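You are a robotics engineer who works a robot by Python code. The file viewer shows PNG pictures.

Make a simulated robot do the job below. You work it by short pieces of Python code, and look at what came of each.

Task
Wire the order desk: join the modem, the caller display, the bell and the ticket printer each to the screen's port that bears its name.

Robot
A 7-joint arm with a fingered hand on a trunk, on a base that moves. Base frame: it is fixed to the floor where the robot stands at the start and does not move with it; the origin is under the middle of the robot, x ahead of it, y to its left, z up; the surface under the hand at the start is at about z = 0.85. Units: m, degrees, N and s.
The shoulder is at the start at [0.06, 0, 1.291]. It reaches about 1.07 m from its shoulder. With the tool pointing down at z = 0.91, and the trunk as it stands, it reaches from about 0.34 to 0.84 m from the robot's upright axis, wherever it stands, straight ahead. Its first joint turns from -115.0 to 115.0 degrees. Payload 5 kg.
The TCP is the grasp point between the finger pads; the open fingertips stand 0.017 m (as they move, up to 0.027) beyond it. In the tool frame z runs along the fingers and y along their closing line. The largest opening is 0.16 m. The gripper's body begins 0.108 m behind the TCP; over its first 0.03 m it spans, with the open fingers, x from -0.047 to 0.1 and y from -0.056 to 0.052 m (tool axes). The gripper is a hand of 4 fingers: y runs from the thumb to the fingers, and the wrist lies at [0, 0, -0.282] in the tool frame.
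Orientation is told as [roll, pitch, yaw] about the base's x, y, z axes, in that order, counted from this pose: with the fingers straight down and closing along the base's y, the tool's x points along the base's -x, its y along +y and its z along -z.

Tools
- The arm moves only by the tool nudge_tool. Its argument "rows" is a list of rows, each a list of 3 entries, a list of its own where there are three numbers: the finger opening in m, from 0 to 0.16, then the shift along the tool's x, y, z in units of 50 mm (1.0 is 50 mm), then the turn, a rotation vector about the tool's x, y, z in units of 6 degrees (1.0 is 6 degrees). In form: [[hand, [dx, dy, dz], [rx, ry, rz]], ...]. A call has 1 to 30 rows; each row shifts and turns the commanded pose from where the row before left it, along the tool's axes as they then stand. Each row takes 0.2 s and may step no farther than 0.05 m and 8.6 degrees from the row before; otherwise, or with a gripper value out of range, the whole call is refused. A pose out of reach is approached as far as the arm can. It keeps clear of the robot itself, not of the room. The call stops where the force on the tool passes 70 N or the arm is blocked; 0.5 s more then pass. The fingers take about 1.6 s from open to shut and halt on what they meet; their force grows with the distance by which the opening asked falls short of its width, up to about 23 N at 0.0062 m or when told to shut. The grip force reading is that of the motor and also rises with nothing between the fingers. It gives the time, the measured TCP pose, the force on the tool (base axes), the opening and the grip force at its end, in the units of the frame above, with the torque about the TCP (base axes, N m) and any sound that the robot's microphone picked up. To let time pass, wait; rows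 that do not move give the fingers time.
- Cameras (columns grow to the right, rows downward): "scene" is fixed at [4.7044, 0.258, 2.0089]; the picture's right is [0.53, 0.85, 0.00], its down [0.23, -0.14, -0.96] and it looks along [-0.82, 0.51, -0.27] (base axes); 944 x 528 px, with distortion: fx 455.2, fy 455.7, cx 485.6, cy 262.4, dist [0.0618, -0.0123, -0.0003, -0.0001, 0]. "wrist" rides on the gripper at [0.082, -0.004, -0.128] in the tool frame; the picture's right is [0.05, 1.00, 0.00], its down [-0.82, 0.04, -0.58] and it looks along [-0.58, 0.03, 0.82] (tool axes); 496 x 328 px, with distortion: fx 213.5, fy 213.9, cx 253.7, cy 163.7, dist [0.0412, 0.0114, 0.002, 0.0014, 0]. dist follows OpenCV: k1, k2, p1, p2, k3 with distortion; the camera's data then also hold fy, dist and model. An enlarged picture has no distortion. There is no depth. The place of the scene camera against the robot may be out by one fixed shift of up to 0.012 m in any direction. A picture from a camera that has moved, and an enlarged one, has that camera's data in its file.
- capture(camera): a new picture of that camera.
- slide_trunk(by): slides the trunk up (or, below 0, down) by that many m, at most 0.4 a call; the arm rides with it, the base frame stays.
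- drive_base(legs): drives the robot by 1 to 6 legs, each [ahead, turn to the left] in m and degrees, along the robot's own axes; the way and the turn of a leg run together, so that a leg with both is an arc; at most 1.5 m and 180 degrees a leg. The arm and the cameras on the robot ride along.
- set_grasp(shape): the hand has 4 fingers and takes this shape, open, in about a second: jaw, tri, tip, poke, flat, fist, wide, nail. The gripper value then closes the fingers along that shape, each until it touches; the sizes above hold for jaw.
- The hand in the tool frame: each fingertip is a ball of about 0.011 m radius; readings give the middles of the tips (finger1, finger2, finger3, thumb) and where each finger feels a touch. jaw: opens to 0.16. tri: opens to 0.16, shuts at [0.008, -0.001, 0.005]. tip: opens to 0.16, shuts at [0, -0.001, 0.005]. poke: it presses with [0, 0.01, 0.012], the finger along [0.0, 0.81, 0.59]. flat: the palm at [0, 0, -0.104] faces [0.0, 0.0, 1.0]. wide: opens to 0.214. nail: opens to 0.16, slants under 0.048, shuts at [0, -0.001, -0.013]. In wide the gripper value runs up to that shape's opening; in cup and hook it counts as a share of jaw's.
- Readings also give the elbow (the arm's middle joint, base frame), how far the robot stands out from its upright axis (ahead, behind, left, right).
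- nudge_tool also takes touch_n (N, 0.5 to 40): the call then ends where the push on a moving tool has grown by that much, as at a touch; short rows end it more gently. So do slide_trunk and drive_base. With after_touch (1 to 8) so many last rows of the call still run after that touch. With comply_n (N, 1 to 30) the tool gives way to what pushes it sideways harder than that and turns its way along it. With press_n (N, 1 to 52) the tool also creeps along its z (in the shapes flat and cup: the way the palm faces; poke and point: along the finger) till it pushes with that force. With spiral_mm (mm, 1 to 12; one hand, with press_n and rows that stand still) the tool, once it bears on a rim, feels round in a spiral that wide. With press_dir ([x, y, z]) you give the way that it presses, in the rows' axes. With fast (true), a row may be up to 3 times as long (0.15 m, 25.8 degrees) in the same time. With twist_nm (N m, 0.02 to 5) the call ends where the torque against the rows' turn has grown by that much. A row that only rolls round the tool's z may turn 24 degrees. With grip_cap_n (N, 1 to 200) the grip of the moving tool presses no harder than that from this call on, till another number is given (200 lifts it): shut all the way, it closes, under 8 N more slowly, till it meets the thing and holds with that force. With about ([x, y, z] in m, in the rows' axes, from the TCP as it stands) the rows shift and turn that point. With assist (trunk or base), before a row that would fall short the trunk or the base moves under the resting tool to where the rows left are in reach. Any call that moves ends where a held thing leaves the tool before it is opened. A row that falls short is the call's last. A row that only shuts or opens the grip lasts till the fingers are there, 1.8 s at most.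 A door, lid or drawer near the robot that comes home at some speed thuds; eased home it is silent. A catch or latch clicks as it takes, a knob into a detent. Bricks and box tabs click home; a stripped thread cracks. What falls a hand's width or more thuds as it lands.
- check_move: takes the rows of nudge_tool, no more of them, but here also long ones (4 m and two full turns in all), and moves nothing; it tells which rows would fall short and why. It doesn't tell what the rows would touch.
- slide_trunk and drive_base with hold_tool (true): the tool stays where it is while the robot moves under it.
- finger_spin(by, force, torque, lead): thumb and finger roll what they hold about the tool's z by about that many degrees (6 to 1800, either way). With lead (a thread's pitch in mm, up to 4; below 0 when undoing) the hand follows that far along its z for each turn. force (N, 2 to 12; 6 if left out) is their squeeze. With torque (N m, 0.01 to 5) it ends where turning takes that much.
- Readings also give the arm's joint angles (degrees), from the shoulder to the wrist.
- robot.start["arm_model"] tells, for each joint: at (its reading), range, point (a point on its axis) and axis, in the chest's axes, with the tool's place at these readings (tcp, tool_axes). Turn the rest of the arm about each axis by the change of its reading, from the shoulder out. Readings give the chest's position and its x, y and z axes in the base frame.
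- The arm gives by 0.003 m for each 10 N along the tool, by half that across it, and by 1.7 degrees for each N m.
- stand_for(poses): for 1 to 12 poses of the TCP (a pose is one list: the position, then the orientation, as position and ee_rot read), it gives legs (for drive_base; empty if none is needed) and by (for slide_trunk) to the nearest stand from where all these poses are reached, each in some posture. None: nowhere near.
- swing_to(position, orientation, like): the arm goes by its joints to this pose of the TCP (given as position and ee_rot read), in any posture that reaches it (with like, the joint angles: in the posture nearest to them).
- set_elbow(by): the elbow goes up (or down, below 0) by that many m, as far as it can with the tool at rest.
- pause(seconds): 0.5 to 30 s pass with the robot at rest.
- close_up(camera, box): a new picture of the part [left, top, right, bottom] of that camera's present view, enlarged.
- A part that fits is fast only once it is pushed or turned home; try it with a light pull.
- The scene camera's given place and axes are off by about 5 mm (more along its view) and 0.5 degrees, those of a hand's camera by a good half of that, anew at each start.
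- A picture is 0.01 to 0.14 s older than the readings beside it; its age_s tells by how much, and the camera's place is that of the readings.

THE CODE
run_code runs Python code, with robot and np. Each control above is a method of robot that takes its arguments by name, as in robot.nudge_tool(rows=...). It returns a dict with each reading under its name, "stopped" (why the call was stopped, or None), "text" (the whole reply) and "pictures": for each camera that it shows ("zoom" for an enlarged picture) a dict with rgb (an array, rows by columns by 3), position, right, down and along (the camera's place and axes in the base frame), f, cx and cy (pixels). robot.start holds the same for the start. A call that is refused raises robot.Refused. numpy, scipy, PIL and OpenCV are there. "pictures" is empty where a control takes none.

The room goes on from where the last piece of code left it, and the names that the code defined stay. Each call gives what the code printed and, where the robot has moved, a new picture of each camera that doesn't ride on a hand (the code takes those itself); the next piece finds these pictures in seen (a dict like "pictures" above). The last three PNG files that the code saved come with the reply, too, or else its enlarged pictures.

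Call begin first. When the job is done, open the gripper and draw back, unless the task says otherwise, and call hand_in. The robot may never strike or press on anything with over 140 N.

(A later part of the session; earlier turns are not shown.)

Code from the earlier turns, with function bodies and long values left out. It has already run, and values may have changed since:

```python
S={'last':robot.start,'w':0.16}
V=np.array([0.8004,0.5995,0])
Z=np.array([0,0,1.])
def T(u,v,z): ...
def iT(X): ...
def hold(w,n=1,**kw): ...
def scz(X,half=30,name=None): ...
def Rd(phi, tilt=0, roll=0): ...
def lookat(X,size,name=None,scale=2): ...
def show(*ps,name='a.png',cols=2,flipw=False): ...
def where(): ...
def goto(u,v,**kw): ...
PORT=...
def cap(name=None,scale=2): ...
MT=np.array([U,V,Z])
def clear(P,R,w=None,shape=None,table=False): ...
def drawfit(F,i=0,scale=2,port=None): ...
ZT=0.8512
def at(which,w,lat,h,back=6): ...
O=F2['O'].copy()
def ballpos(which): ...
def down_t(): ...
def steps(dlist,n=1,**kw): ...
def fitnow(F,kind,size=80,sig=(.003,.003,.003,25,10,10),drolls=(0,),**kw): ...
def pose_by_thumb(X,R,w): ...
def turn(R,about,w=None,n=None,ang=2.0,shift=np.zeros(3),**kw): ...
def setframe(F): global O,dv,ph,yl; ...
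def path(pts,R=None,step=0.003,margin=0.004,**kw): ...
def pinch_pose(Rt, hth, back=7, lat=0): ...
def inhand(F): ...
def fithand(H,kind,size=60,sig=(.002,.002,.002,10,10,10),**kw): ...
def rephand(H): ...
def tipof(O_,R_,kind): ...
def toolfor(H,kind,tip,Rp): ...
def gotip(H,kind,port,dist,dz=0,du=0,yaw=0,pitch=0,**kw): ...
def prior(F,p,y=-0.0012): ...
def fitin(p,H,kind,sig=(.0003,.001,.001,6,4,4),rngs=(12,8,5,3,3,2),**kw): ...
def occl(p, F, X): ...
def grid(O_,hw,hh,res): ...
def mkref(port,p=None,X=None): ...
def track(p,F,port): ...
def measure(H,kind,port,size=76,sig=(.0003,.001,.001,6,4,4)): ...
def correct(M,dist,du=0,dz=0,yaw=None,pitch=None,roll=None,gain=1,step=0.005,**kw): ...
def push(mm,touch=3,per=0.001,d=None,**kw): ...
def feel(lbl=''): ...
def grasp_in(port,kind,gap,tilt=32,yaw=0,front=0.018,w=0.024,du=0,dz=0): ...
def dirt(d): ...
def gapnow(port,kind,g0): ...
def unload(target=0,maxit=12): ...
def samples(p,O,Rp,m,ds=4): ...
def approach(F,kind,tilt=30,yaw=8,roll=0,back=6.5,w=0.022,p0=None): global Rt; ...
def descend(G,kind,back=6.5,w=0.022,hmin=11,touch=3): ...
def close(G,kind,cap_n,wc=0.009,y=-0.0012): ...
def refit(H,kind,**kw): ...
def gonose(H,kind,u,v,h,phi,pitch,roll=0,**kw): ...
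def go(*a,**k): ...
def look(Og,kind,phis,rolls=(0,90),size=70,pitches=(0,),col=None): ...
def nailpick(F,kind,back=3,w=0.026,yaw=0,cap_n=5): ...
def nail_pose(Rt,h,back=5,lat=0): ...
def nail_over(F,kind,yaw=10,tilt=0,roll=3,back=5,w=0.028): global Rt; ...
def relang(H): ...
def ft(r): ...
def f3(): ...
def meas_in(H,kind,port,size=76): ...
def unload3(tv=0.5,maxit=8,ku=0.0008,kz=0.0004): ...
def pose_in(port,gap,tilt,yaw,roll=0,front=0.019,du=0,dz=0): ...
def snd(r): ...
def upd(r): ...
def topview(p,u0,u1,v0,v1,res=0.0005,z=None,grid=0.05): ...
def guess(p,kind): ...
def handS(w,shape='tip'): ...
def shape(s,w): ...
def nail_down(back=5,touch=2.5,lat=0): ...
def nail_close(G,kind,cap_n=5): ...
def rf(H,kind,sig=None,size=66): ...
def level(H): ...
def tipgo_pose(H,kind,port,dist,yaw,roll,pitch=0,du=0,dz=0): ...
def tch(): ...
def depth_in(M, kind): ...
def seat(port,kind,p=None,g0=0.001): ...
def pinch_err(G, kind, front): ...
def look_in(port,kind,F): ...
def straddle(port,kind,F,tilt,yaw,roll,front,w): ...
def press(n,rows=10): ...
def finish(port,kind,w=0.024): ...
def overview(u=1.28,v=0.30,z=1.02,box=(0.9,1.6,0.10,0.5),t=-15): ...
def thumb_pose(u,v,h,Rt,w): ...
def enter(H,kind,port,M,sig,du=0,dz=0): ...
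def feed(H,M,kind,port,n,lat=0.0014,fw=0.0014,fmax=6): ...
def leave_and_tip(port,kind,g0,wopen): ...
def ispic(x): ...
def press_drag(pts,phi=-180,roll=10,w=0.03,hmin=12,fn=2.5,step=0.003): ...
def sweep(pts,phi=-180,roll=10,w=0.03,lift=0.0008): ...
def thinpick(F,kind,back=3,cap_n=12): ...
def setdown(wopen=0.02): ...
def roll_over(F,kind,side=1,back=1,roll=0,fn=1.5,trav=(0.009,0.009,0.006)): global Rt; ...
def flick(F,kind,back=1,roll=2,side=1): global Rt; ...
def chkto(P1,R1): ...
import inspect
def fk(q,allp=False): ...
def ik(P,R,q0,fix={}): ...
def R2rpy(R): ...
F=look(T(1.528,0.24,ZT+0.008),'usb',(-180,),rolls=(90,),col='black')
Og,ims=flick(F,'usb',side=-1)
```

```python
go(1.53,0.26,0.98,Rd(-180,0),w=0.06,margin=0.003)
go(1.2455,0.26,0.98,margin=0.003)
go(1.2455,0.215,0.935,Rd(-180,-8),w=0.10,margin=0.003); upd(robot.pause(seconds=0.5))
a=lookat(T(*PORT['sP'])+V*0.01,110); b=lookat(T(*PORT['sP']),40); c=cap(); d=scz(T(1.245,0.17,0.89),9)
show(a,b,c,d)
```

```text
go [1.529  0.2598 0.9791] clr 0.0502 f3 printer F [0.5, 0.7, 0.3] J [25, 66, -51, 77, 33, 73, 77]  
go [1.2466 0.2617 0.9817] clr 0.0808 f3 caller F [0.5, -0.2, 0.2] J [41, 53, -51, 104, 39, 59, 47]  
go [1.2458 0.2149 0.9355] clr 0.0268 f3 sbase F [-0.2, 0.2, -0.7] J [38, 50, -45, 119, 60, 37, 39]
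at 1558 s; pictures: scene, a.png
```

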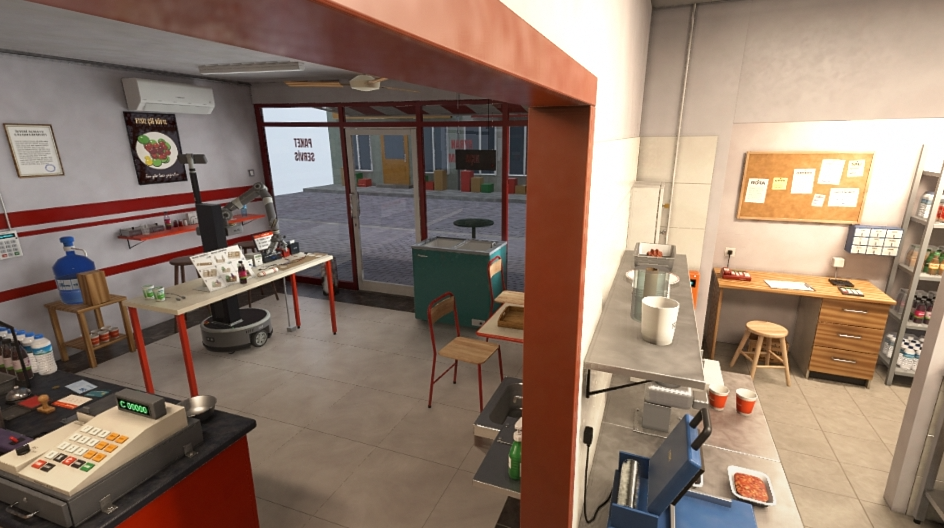

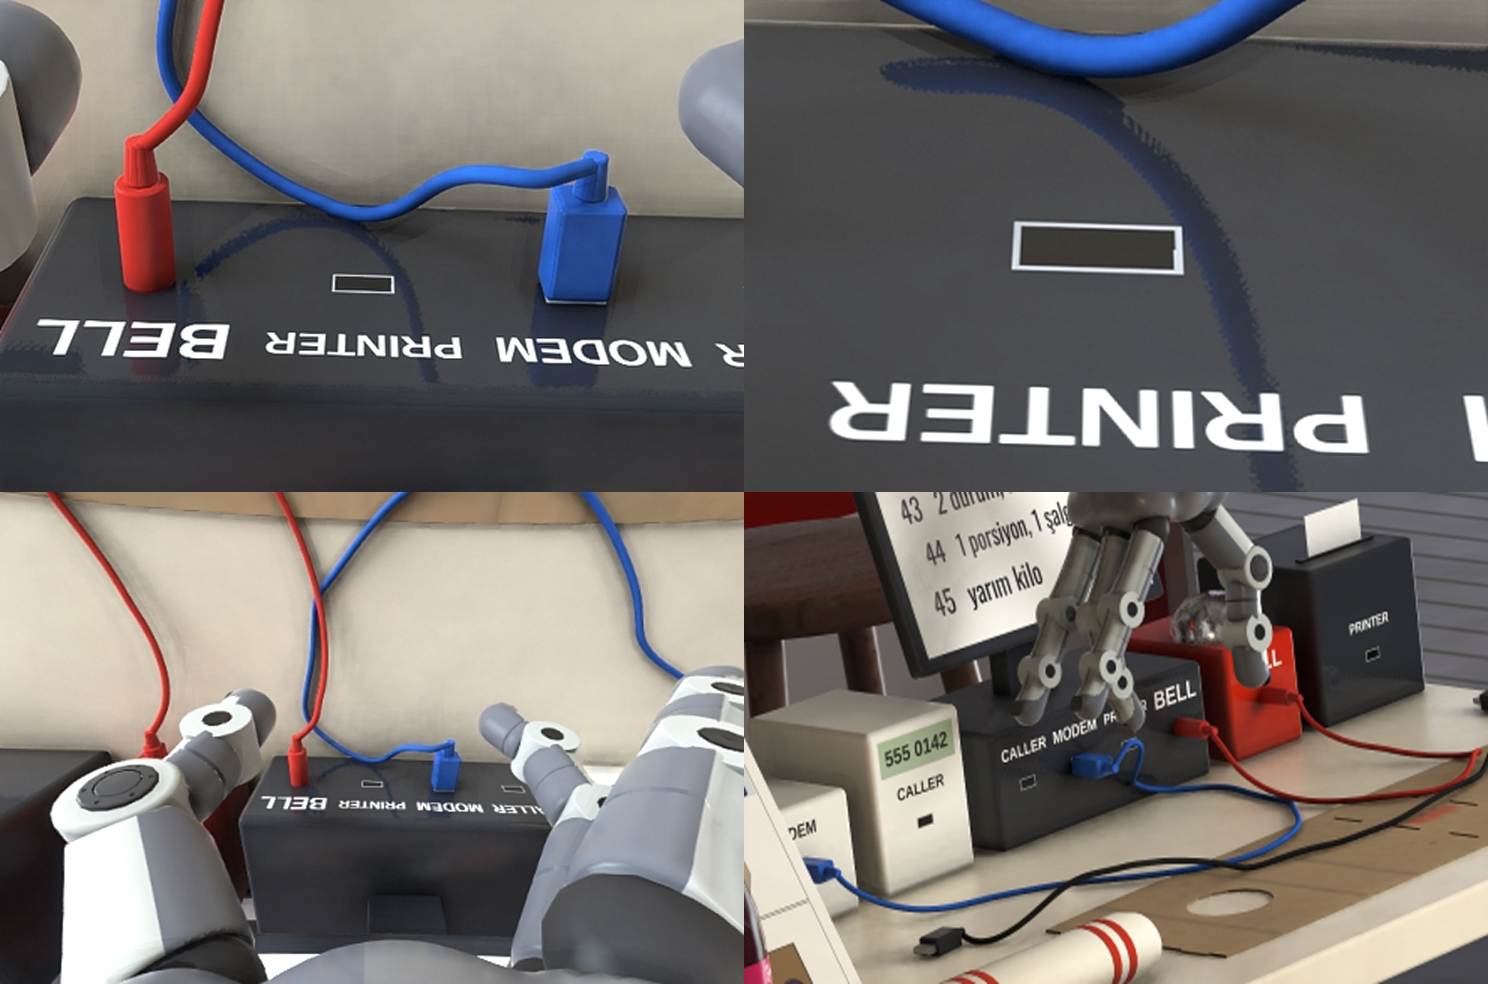

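```python
import dis
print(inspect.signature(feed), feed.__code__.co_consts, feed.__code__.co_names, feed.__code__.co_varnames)
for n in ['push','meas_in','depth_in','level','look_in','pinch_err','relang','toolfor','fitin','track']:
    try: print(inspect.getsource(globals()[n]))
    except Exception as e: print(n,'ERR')
go(1.2455,0.26,0.99,Rd(-180,0),w=0.05,margin=0.003)
go(1.53,0.26,0.99,margin=0.003)
shape('nail',0.03)
go(1.538,0.24,0.925,margin=0.003)
F=look(T(1.54,0.238,ZT+0.006),'usb',(-180,-175),rolls=(0,),col='black')
show(drawfit(F),cap())
```

```text
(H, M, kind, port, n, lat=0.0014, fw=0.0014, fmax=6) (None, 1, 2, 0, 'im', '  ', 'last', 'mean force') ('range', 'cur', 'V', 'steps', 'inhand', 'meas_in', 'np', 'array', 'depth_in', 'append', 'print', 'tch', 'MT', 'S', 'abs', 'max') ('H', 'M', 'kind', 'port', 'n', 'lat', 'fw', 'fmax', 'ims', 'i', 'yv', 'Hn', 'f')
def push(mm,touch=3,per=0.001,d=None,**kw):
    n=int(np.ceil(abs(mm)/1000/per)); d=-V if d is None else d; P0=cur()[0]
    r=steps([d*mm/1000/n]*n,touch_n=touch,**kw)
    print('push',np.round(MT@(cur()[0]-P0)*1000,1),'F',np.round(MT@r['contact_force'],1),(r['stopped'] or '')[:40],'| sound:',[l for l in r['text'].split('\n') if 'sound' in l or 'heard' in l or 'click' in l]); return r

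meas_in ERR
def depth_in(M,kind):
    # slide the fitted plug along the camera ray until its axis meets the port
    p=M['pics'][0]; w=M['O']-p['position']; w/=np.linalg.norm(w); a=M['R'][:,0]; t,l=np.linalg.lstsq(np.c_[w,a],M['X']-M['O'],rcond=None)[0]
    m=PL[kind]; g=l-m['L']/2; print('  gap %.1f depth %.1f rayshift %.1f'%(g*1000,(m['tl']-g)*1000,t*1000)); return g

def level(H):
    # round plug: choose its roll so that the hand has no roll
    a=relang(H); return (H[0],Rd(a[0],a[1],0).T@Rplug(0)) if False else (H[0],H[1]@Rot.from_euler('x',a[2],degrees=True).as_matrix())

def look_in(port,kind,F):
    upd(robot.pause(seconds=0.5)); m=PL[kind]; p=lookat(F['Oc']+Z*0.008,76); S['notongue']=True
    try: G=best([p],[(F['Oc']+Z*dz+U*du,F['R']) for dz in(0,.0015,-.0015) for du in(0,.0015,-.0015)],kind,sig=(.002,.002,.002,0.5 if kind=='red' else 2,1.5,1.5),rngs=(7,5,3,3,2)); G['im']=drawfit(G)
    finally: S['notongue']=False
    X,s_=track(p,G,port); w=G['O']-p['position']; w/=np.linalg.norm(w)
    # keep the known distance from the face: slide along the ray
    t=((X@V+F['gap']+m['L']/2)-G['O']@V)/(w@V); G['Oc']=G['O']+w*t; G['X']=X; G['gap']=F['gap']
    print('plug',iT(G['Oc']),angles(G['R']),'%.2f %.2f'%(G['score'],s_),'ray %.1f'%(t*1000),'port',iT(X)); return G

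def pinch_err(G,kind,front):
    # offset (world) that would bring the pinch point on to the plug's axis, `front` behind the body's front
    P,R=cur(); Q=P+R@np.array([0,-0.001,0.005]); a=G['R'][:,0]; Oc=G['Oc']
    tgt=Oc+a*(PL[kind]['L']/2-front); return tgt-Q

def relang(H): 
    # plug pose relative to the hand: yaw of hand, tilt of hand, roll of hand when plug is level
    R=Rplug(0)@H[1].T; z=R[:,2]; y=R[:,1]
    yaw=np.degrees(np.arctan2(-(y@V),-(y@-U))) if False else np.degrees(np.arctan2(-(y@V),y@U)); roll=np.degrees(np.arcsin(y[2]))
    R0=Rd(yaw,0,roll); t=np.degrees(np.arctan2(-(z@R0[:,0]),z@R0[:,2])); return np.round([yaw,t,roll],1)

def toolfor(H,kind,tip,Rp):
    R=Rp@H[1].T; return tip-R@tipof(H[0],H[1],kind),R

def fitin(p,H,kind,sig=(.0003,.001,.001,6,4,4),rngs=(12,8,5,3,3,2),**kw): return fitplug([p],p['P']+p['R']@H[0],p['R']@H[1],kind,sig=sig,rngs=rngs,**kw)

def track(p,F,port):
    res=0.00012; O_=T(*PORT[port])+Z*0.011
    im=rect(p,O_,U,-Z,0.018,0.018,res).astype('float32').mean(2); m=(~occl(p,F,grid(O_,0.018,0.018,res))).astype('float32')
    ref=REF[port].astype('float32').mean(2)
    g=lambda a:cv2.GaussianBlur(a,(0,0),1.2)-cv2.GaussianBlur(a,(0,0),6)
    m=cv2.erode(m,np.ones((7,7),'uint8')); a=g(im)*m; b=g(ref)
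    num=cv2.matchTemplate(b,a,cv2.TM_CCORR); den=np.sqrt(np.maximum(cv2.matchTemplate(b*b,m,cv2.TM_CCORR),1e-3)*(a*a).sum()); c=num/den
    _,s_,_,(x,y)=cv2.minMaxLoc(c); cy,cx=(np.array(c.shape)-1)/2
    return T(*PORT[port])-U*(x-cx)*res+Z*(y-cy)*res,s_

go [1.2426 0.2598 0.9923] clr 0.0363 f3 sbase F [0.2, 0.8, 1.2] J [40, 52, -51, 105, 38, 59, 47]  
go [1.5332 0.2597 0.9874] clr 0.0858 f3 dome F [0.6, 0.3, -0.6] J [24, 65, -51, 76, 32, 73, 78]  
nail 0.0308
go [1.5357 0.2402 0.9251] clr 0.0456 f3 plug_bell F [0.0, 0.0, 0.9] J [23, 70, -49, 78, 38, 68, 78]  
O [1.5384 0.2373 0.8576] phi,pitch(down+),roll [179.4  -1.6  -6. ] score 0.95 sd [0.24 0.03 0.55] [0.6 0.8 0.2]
at 1567 s; pictures: scene, a.png
```

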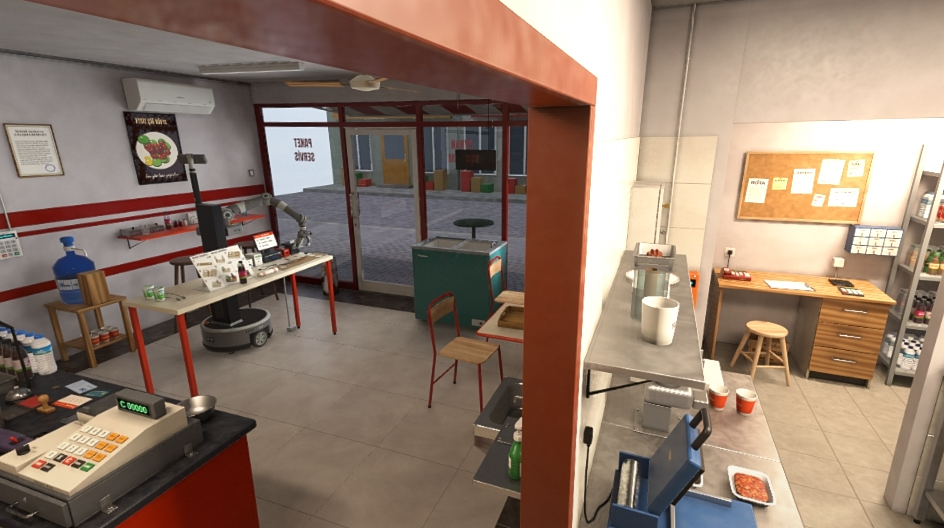

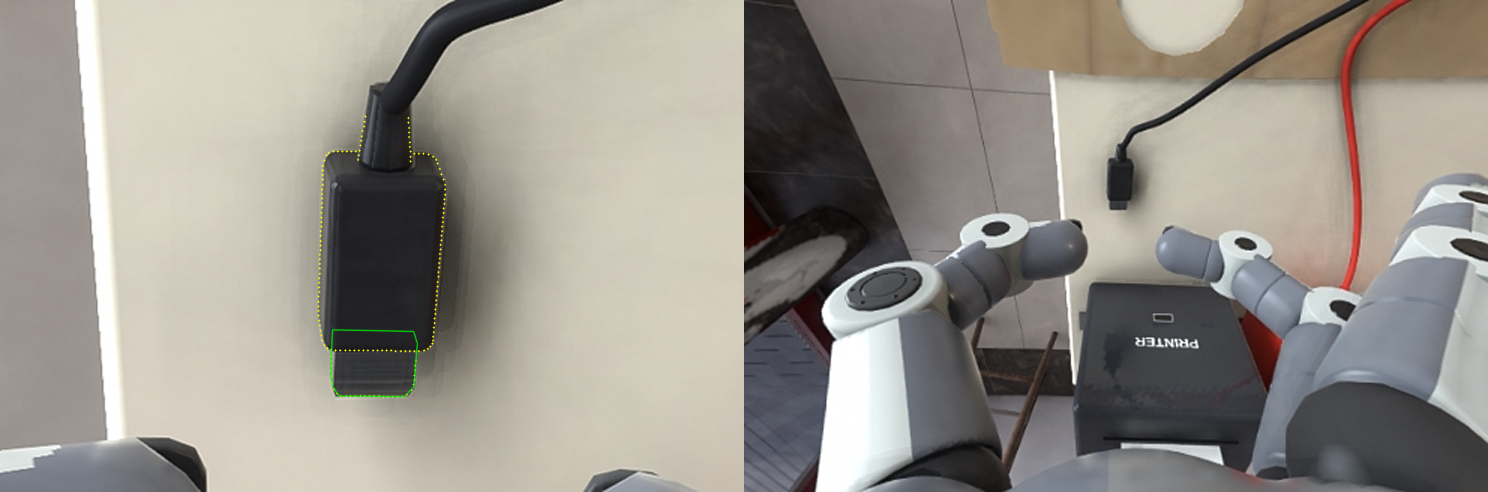

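```python
G=nail_over(F,'usb',yaw=10,tilt=5,roll=4,back=7,w=0.028)
r=nail_down(7)
a=lookat(O,70)
A=nail_close(G,'usb'); H=inhand(A)
show(drawfit(G),a,drawfit(A),cap())
```

```text
go [1.5371 0.2448 0.88  ] clr 0.0437 f3 plug_bell F [0.5, 0.7, 0.6] J [28, 77, -46, 66, 31, 75, 74]  
O [1.5388 0.2371 0.8569] phi,pitch(down+),roll [179.   -1.4  -6.6] score 0.93 sd [0.45 0.42 0.53] [0.4 0.4 0.1]
go [1.5355 0.242  0.8573] clr 0.0484 f3 plug_bell F [-0.1, 0.2, -0.3] J [28, 79, -46, 65, 32, 74, 74]  
stopped in row 12: t [1.5375 0.2425 0.8512] [-0.6, 0.3, 1.6] [None, None, None, [0.0005, -0.0288, -0.0015]] [-26.4  12.5   1.7] [24.3 13.2 10.3]
w 0.0125 g 5.1 f1 [30.1, 107.7, -1.4] f2 [0.2, 15.0, -12.2] f3 [-31.1, 105.9, -0.1] th [-0.1, -20.4, -13.5] [[0.0306, 0.107, 0.007], [0.0008, 0.0063, -0.0114], None, [-0.0015, -0.0104, -0.0111]] [0.8, -0.3, 3.5] [-19.1  11.9   3.6] [15.8 13.4  9.9] [1.5364 0.2433 0.8513]
O [1.5387 0.2365 0.8562] phi,pitch(down+),roll [179.8  -1.4   1.5] score 0.81 sd [0.22 0.11 0.28] [0.6 0.3 0.2]
[-6.8 -2.7 -4.9] [9.  3.3 3.5]
at 1576 s; pictures: scene, a.png
```

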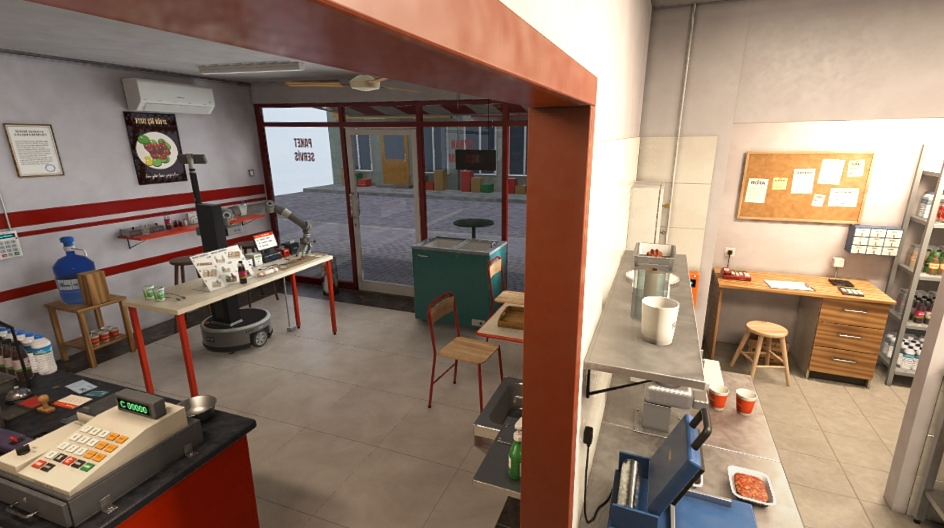

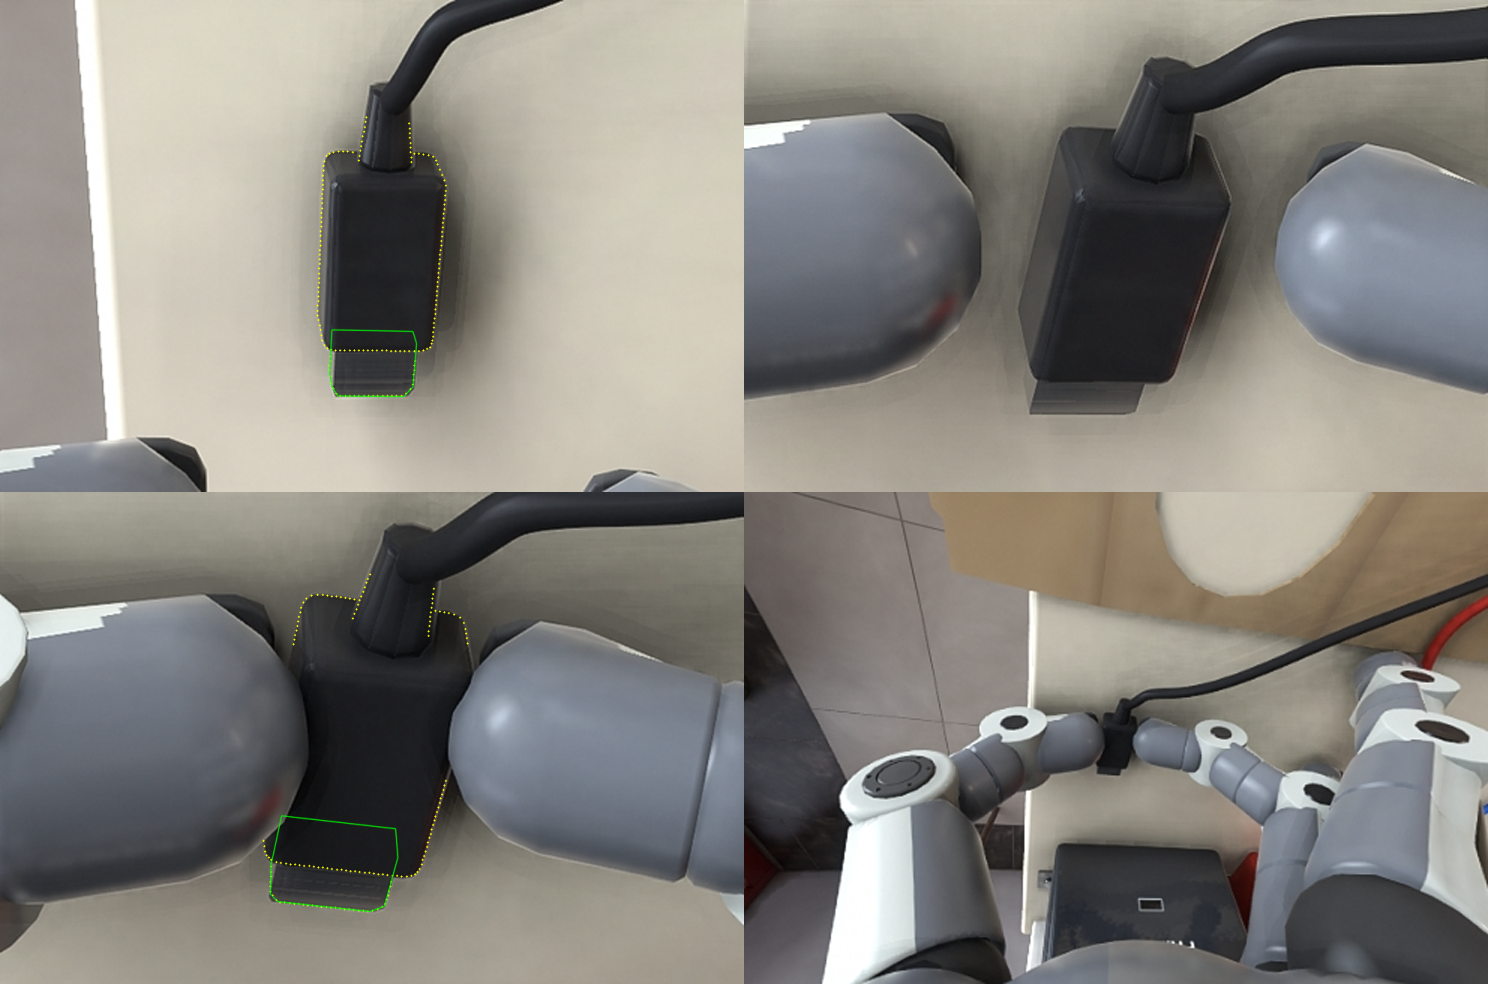

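```python
r=steps([Z*0.002]*10); print(ft(r),tch(),r['contact_force'])
r=hold(0,5,grip_cap_n=8); print(ft(r),tch())
r=steps([Z*0.003]*6)
A=rf(H,'usb'); H=inhand(A)
show(drawfit(A),cap())
```

```text
w 0.0125 g 5.1 f1 [30.4, 101.4, 2.0] f2 [0.2, 15.0, -12.2] f3 [-31.1, 105.9, -0.1] th [-0.1, -20.4, -13.5] [None, [1, 7, -12], None, [-2, -10, -12]] [-0.7, -0.6, -0.2]
w 0.0108 g 8.0 f1 [29.6, 95.3, 3.8] f2 [0.2, 15.0, -12.2] f3 [-30.0, 94.9, 3.8] th [0.2, -19.8, -13.6] [None, [1, 6, -12], None, [-3, -9, -12]]
inhand [-6.4 -2.5 -5.5] [8.  3.2 3.7] 0.95 w 0.0108 g 7.9
at 1581 s; pictures: scene, a.png
```

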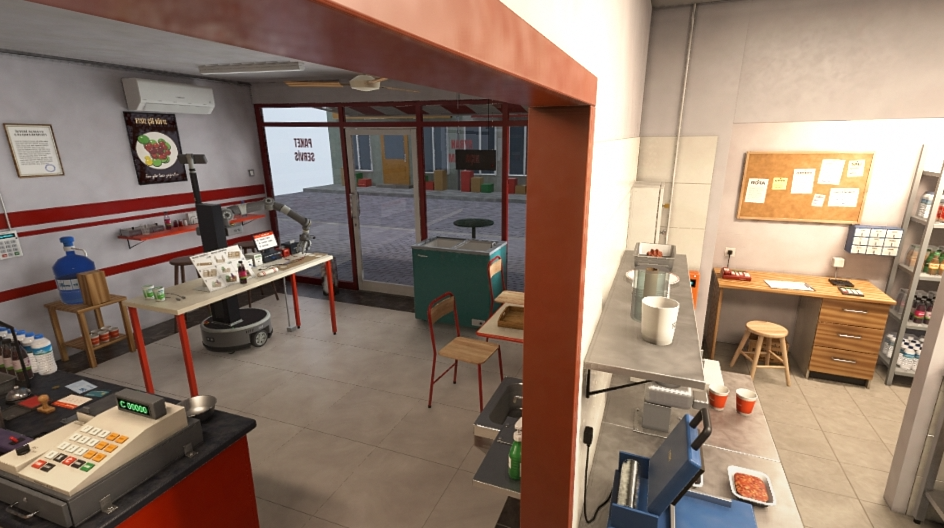

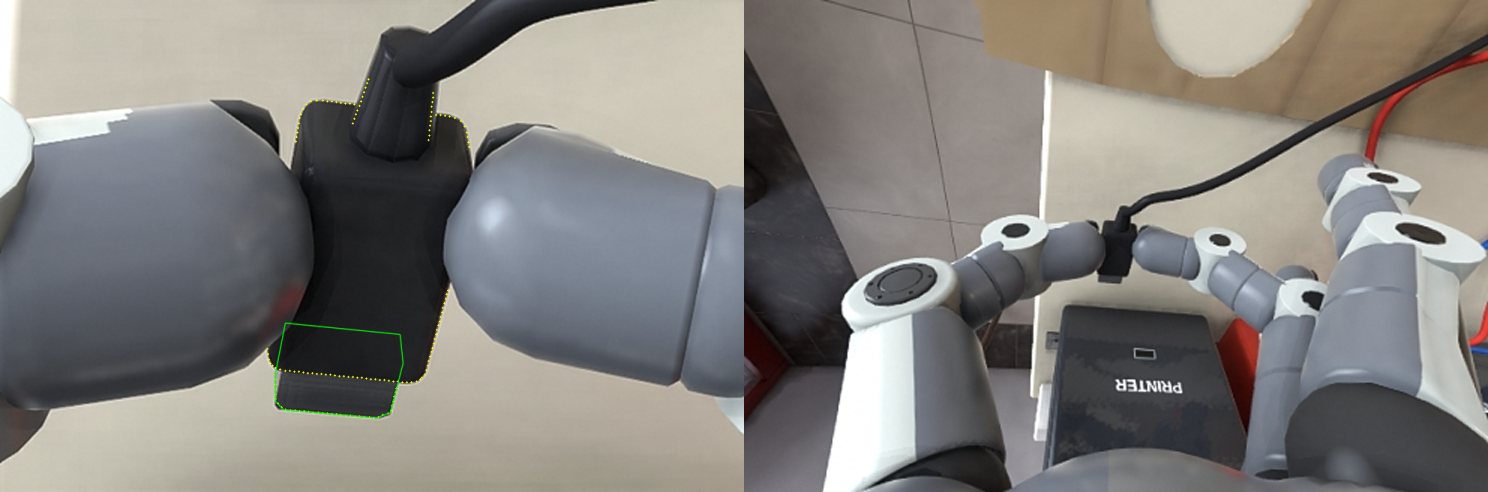

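```python
for d in(0.025,0.008,0.0,-0.005):
    Pq,Rq=tipgo_pose(H,'usb','printer',d,4,0); print(d,[(float(c[0]),c[1],c[2]) for c in clear(Pq,Rq)[:3]])
Pq,Rq=tipgo_pose(H,'usb','printer',0.022,4,0)
go(*iT(Pq),Rq,step=0.006,ang=2,margin=0.001)
M=measure(H,'usb','printer'); print(tch())
show(M['im'],cap())
```

```text
0.025 [(0.007, 'f3', 'plug_bell'), (0.0265, 'thumb', 'printer'), (0.0354, 'palm', 'printer')]
0.008 [(0.0004, 'f3', 'plug_bell'), (0.0098, 'thumb', 'printer'), (0.0281, 'palm', 'printer')]
0.0 [(0.0002, 'f3', 'printer'), (0.0022, 'thumb', 'printer'), (0.0211, 'f2', 'printer')]
-0.005 [(-0.0047, 'f3', 'printer'), (-0.0023, 'thumb', 'printer'), (0.0161, 'f2', 'printer')]
go [1.5031 0.198  0.8876] clr 0.0049 f3 plug_bell F [0.2, -0.4, -0.1] J [23, 69, -45, 84, 35, 64, 68]  
port [1.5035 0.1483 0.8938] 0.94 | tip-port du,dv,dz mm [ 0.62 20.93 -0.76] | plug [-176.     0.4   -1.4] 0.73 F [ 0.3  0.2 -0.4] w 0.0107
[None, [1, 8, -12], None, [-3, -10, -11]]
at 1584 s; pictures: scene, a.png
```

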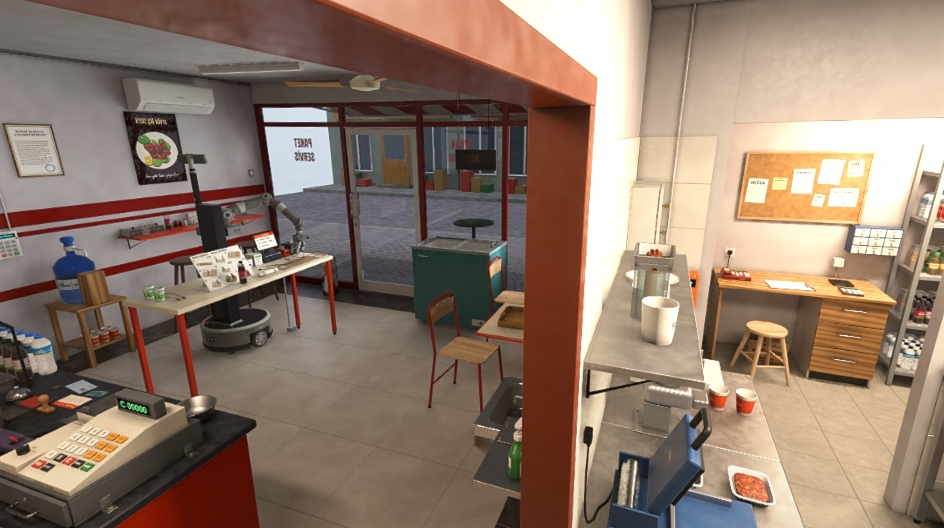

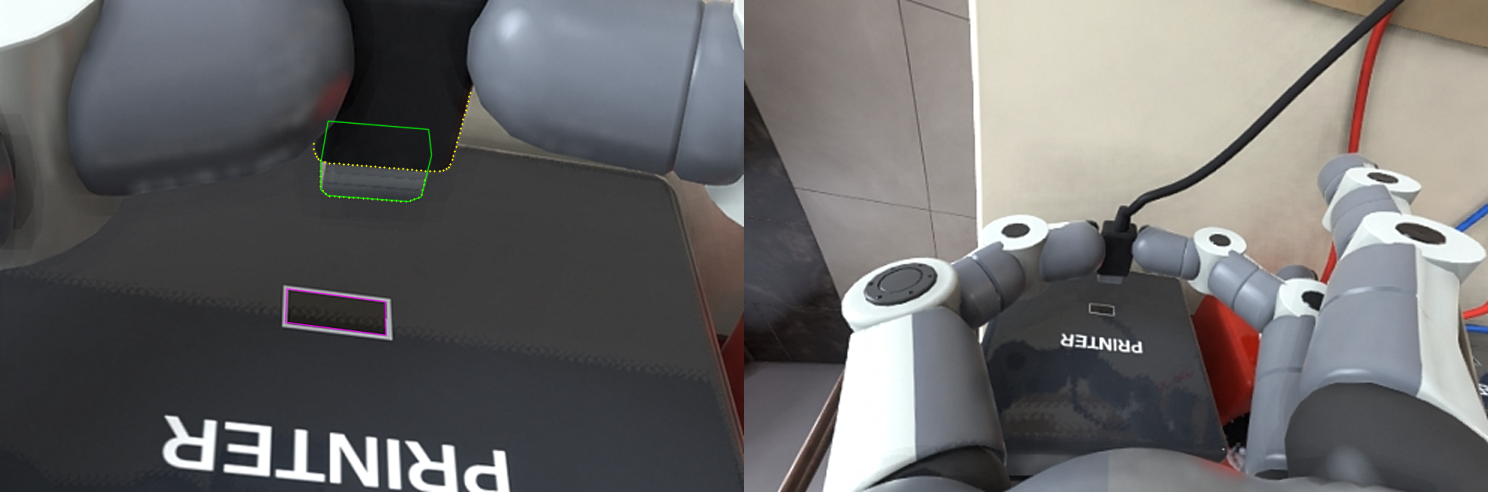

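```python
for yaw in(2,4,6,8):
    for pit in(0,5,8,12):
        Pq,Rq=tipgo_pose(H,'usb','printer',-0.005,yaw,0,pit,du=0.0007,dz=0.002); print(yaw,pit,[(float(c[0]),c[1],c[2]) for c in clear(Pq,Rq)[:3]])
print({k:np.round(v[[0,len(v)//3,2*len(v)//3,-1]],3).tolist() for k,v in handS(0.012,'nail').items()})
```

```text
2 0 [(-0.0056, 'f3', 'printer'), (-0.0004, 'thumb', 'printer'), (0.0155, 'f2', 'printer')]
2 5 [(-0.0082, 'f3', 'printer'), (-0.002, 'thumb', 'printer'), (0.0147, 'f2', 'printer')]
2 8 [(-0.0086, 'f3', 'bell'), (-0.0031, 'thumb', 'printer'), (0.0117, 'palm', 'paper')]
2 12 [(-0.0111, 'f3', 'bell'), (-0.0045, 'thumb', 'printer'), (0.0039, 'palm', 'paper')]
4 0 [(-0.004, 'f3', 'printer'), (-0.0019, 'thumb', 'printer'), (0.0161, 'f2', 'printer')]
4 5 [(-0.008, 'f3', 'printer'), (-0.0035, 'thumb', 'printer'), (0.0153, 'f2', 'printer')]
4 8 [(-0.0082, 'f3', 'printer'), (-0.0045, 'thumb', 'printer'), (0.0108, 'palm', 'paper')]
4 12 [(-0.0084, 'f3', 'printer'), (-0.0058, 'thumb', 'printer'), (0.0031, 'palm', 'paper')]
6 0 [(-0.0035, 'thumb', 'printer'), (-0.0023, 'f3', 'printer'), (0.0166, 'f2', 'printer')]
6 5 [(-0.0071, 'f3', 'printer'), (-0.0049, 'thumb', 'printer'), (0.0157, 'palm', 'paper')]
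6 8 [(-0.0082, 'f3', 'printer'), (-0.0057, 'thumb', 'printer'), (0.0099, 'palm', 'paper')]
6 12 [(-0.0084, 'f3', 'printer'), (-0.0069, 'thumb', 'printer'), (0.0023, 'palm', 'paper')]
8 0 [(-0.0053, 'thumb', 'printer'), (-0.0006, 'f3', 'printer'), (0.0171, 'f2', 'printer')]
8 5 [(-0.0064, 'thumb', 'printer'), (-0.0059, 'f3', 'printer'), (0.0148, 'palm', 'paper')]
8 8 [(-0.008, 'f3', 'printer'), (-0.0071, 'thumb', 'printer'), (0.009, 'palm', 'paper')]
8 12 [(-0.0084, 'f3', 'printer'), (-0.0081, 'thumb', 'printer'), (0.0015, 'palm', 'paper')]
{'thumb': [[0.0, -0.019, -0.013, 0.013], [0.0, -0.051, -0.02, 0.015], [0.0, -0.081, -0.05, 0.017], [0.0, -0.04, -0.115, 0.018]], 'f2': [[0.0, 0.017, -0.012, 0.011], [0.0, 0.046, -0.02, 0.012], [0.0, 0.064, -0.05, 0.013], [0.0, 0.03, -0.11, 0.013]], 'f1': [[0.03, 0.096, 0.004, 0.011], [0.03, 0.085, -0.022, 0.012], [0.03, 0.066, -0.056, 0.013], [0.03, 0.03, -0.11, 0.013]], 'f3': [[-0.03, 0.096, 0.004, 0.011], [-0.03, 0.085, -0.022, 0.012], [-0.03, 0.066, -0.056, 0.013], [-0.03, 0.03, -0.11, 0.013]], 'palm': [[-0.018, -0.026, -0.135, 0.032], [0.018, -0.026, -0.135, 0.032], [0.0, 0.0, -0.19, 0.04], [0.0, 0.0, -0.282, 0.056]], 'cam': [[0.084, -0.004, -0.128, 0.021], [0.084, -0.004, -0.128, 0.021], [0.084, -0.004, -0.128, 0.021], [0.084, -0.004, -0.128, 0.021]]}
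at 1584 s; pictures: none, as the robot has not moved
```

```python
for yaw in(2,4,6):
    for pit in(-4,-7,-10,-14):
        Pq,Rq=tipgo_pose(H,'usb','printer',-0.005,yaw,0,pit,du=0.0007,dz=0.002); print(yaw,pit,[(float(c[0]),c[1],c[2]) for c in clear(Pq,Rq,table=True)[:4]])
```

```text
2 -4 [(-0.0013, 'f3', 'bell'), (0.0008, 'thumb', 'printer'), (0.0159, 'f2', 'printer'), (0.0229, 'f1', 'table')]
2 -7 [(-0.0013, 'f3', 'bell'), (0.0012, 'thumb', 'printer'), (0.0162, 'f2', 'printer'), (0.0192, 'f1', 'table')]
2 -10 [(-0.0015, 'f3', 'bell'), (0.0016, 'thumb', 'printer'), (0.0156, 'f1', 'table'), (0.0163, 'f2', 'printer')]
2 -14 [(-0.0018, 'f3', 'bell'), (0.0021, 'thumb', 'printer'), (0.0108, 'f1', 'table'), (0.0164, 'f2', 'printer')]
4 -4 [(-0.001, 'thumb', 'printer'), (0.0005, 'f3', 'printer'), (0.0165, 'f2', 'printer'), (0.0229, 'f1', 'table')]
4 -7 [(-0.0006, 'thumb', 'printer'), (0.0011, 'f3', 'plug_bell'), (0.0167, 'f2', 'printer'), (0.0192, 'f1', 'table')]
4 -10 [(-0.0002, 'thumb', 'printer'), (0.0011, 'f3', 'plug_bell'), (0.0156, 'f1', 'table'), (0.0169, 'f2', 'printer')]
4 -14 [(0.0003, 'thumb', 'printer'), (0.0011, 'f3', 'plug_bell'), (0.0108, 'f1', 'table'), (0.0169, 'f2', 'printer')]
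6 -4 [(-0.0028, 'thumb', 'printer'), (0.0018, 'f3', 'plug_bell'), (0.017, 'f2', 'printer'), (0.0229, 'f1', 'table')]
6 -7 [(-0.0024, 'thumb', 'printer'), (0.0018, 'f3', 'plug_bell'), (0.0172, 'f2', 'printer'), (0.0192, 'f1', 'table')]
6 -10 [(-0.002, 'thumb', 'printer'), (0.0018, 'f3', 'plug_bell'), (0.0156, 'f1', 'table'), (0.0174, 'f2', 'printer')]
6 -14 [(-0.0015, 'thumb', 'printer'), (0.0018, 'f3', 'plug_bell'), (0.0108, 'f1', 'table'), (0.0174, 'f2', 'printer')]
at 1584 s; pictures: none, as the robot has not moved
```

```python
sigU=(.0002,.0004,.0004,1.5,1.5,1.0)
M=measure(H,'usb','printer',size=90,sig=sigU)
correct(M,0.008,yaw=3,pitch=-5,roll=0,touch_n=3,step=0.002); print(tch())
M=measure(H,'usb','printer',size=84,sig=sigU); print(PORT['printer'],f3())
show(M['im'],cap())
```

```text
port [1.5035 0.1483 0.8938] 0.95 | tip-port du,dv,dz mm [ 0.71 21.08 -0.55] | plug [-176.2   -0.2   -0.8] 0.75 F [ 0.   0.1 -0.3] w 0.0107
[None, [1, 7, -12], None, [-2, -10, -11]]
port [1.5023 0.1483 0.892 ] 0.97 | tip-port du,dv,dz mm [-0.2   8.66  2.85] | plug [-177.4  -10.9    1. ] 0.83 F [-0.1 -0.3 -0.6] w 0.0107
[np.float64(1.5027607241070005), np.float64(0.1483059928030001), 0.892] f3 uvz [1.4029 0.1733 0.8922] tool [-30.   94.9   3.8] touch [None, [0.0012, 0.0068, -0.0122], None, [-0.0021, -0.0105, -0.0106]]
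at 1587 s; pictures: scene, a.png
```

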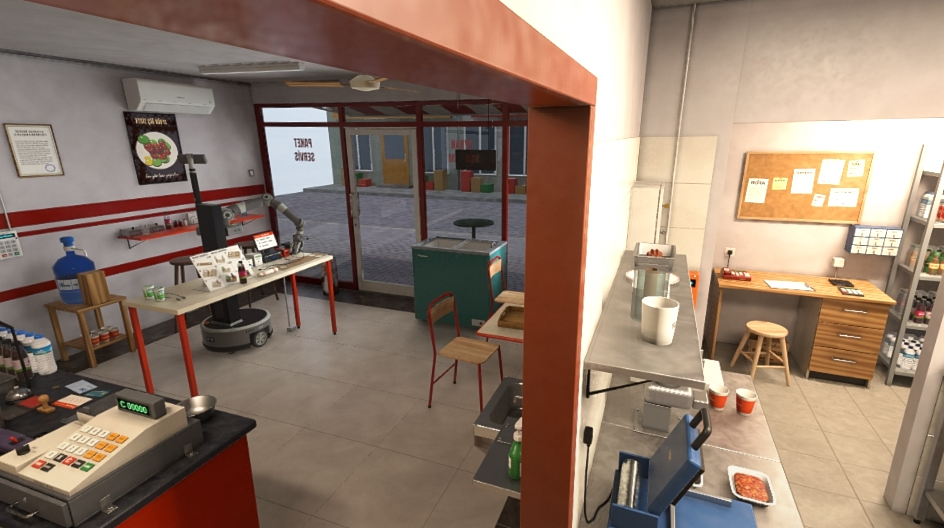

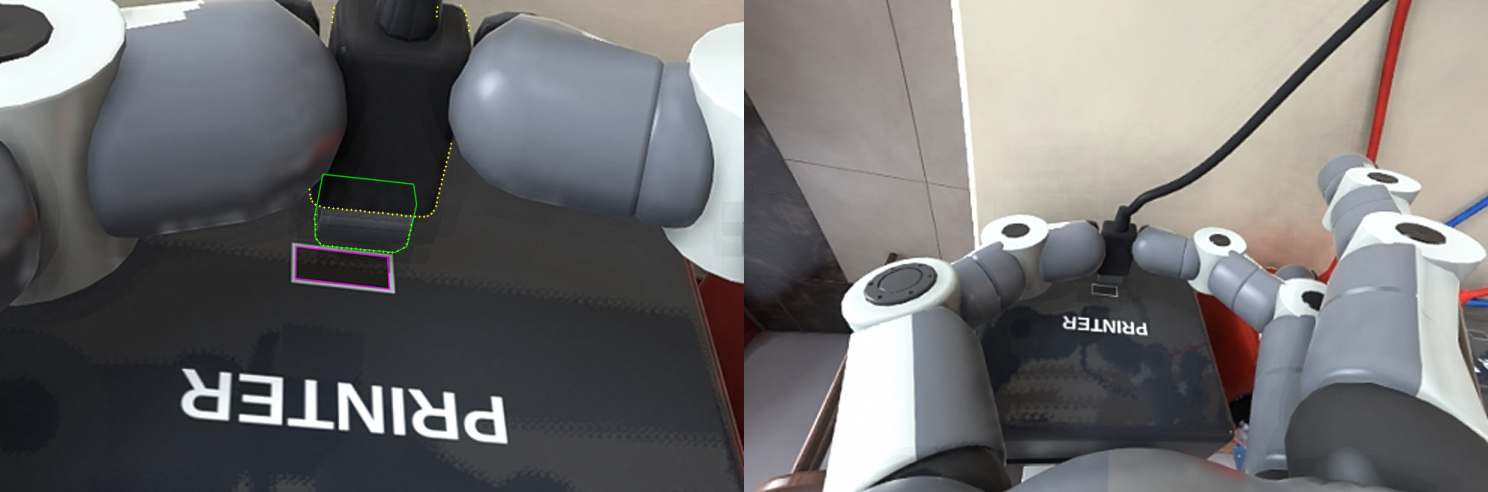

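```python
def bright(im,g=0.55): return (255*np.clip(np.asarray(im).astype('float32')/150,0,1)**g).astype('uint8')
def measfix(H,kind,port,size=76):
    M=measure(H,kind,port,size=size,sig=(1e-5,1e-5,1e-5,0.02,0.02,0.02)); return M
M=measfix(H,'usb','printer'); z1=lookat(M['tip'],55)
print(np.round(inhand(M)[0]*1000,1),relang(inhand(M)))
show(bright(M['im']),bright(z1['rgb']))
```

```text
port [1.5023 0.1483 0.8921] 0.96 | tip-port du,dv,dz mm [-0.5   8.31  1.13] | plug [-176.8   -5.1    0.9] 0.65 F [ 0.2  0.2 -0. ] w 0.0107
[-6.4 -2.5 -5.5] [8.  3.2 3.7]
at 1587 s; pictures: scene, a.png
```

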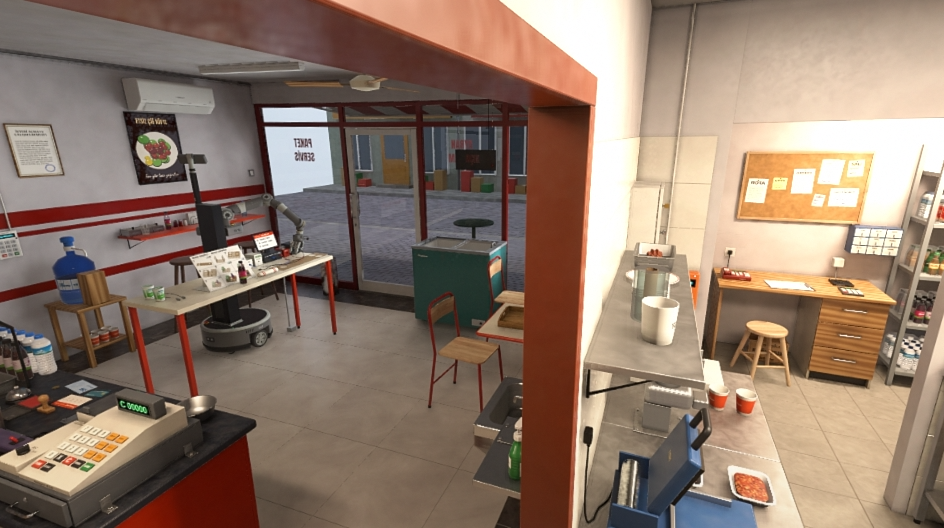

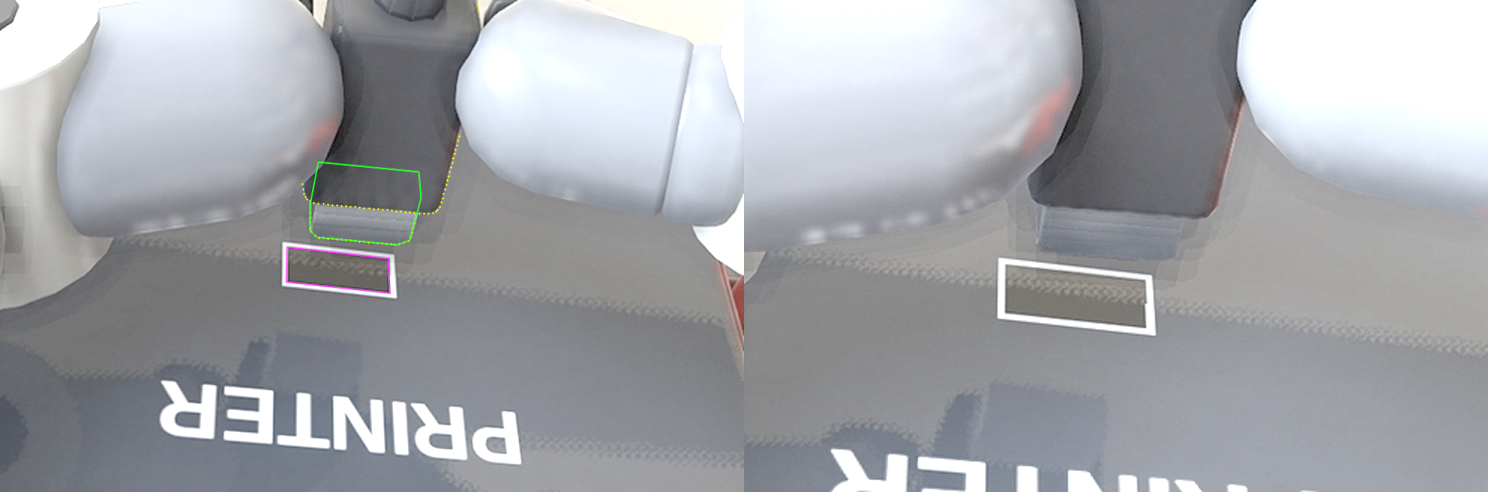

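```python
correct(M,0.0025,dz=0.0002,roll=0,touch_n=3,step=0.002); M=measfix(H,'usb','printer')
if np.hypot(M['e'][0],M['e'][2]-0.0002)>0.0005:
    correct(M,0.002,dz=0.0002,step=0.002); M=measfix(H,'usb','printer')
r=push(8,3); print(tch(),np.round(MT@r['ft_torque'],2),f3())
M2=measfix(H,'usb','printer'); z1=lookat(M2['tip'],55)
show(bright(M['im']),bright(M2['im']),bright(z1['rgb']),cap())
```

```text
port [1.5032 0.1483 0.8924] 0.95 | tip-port du,dv,dz mm [ 0.41  1.89 -0.45] | plug [-176.7   -4.9   -0.2] 0.62 F [-0.2 -0.2  0.4] w 0.0107
port [1.5032 0.1483 0.8924] 0.95 | tip-port du,dv,dz mm [ 0.29  1.88 -0.49] | plug [-176.7   -4.9   -0.2] 0.61 F [ 0.2 -0.4  0.5] w 0.0107
push [ 0.9 -5.6  1.1] F [ 0.6  1.6 -0.6] stopped in row 8: the force on the tool  | sound: []
[None, [1, 6, -12], None, [-2, -10, -11]] [ 0.05 -0.01 -0.01] f3 uvz [1.4054 0.1622 0.8907] tool [-30.   94.9   3.8] touch [None, [0.0011, 0.0065, -0.0123], None, [-0.0016, -0.0102, -0.0113]]
port [1.5035 0.1483 0.8931] 0.96 | tip-port du,dv,dz mm [ 0.23 -3.23 -0.14] | plug [-176.7   -5.    -0.2] 0.52 F [-0.1  0.7  0.1] w 0.0107
at 1593 s; pictures: scene, a.png
```

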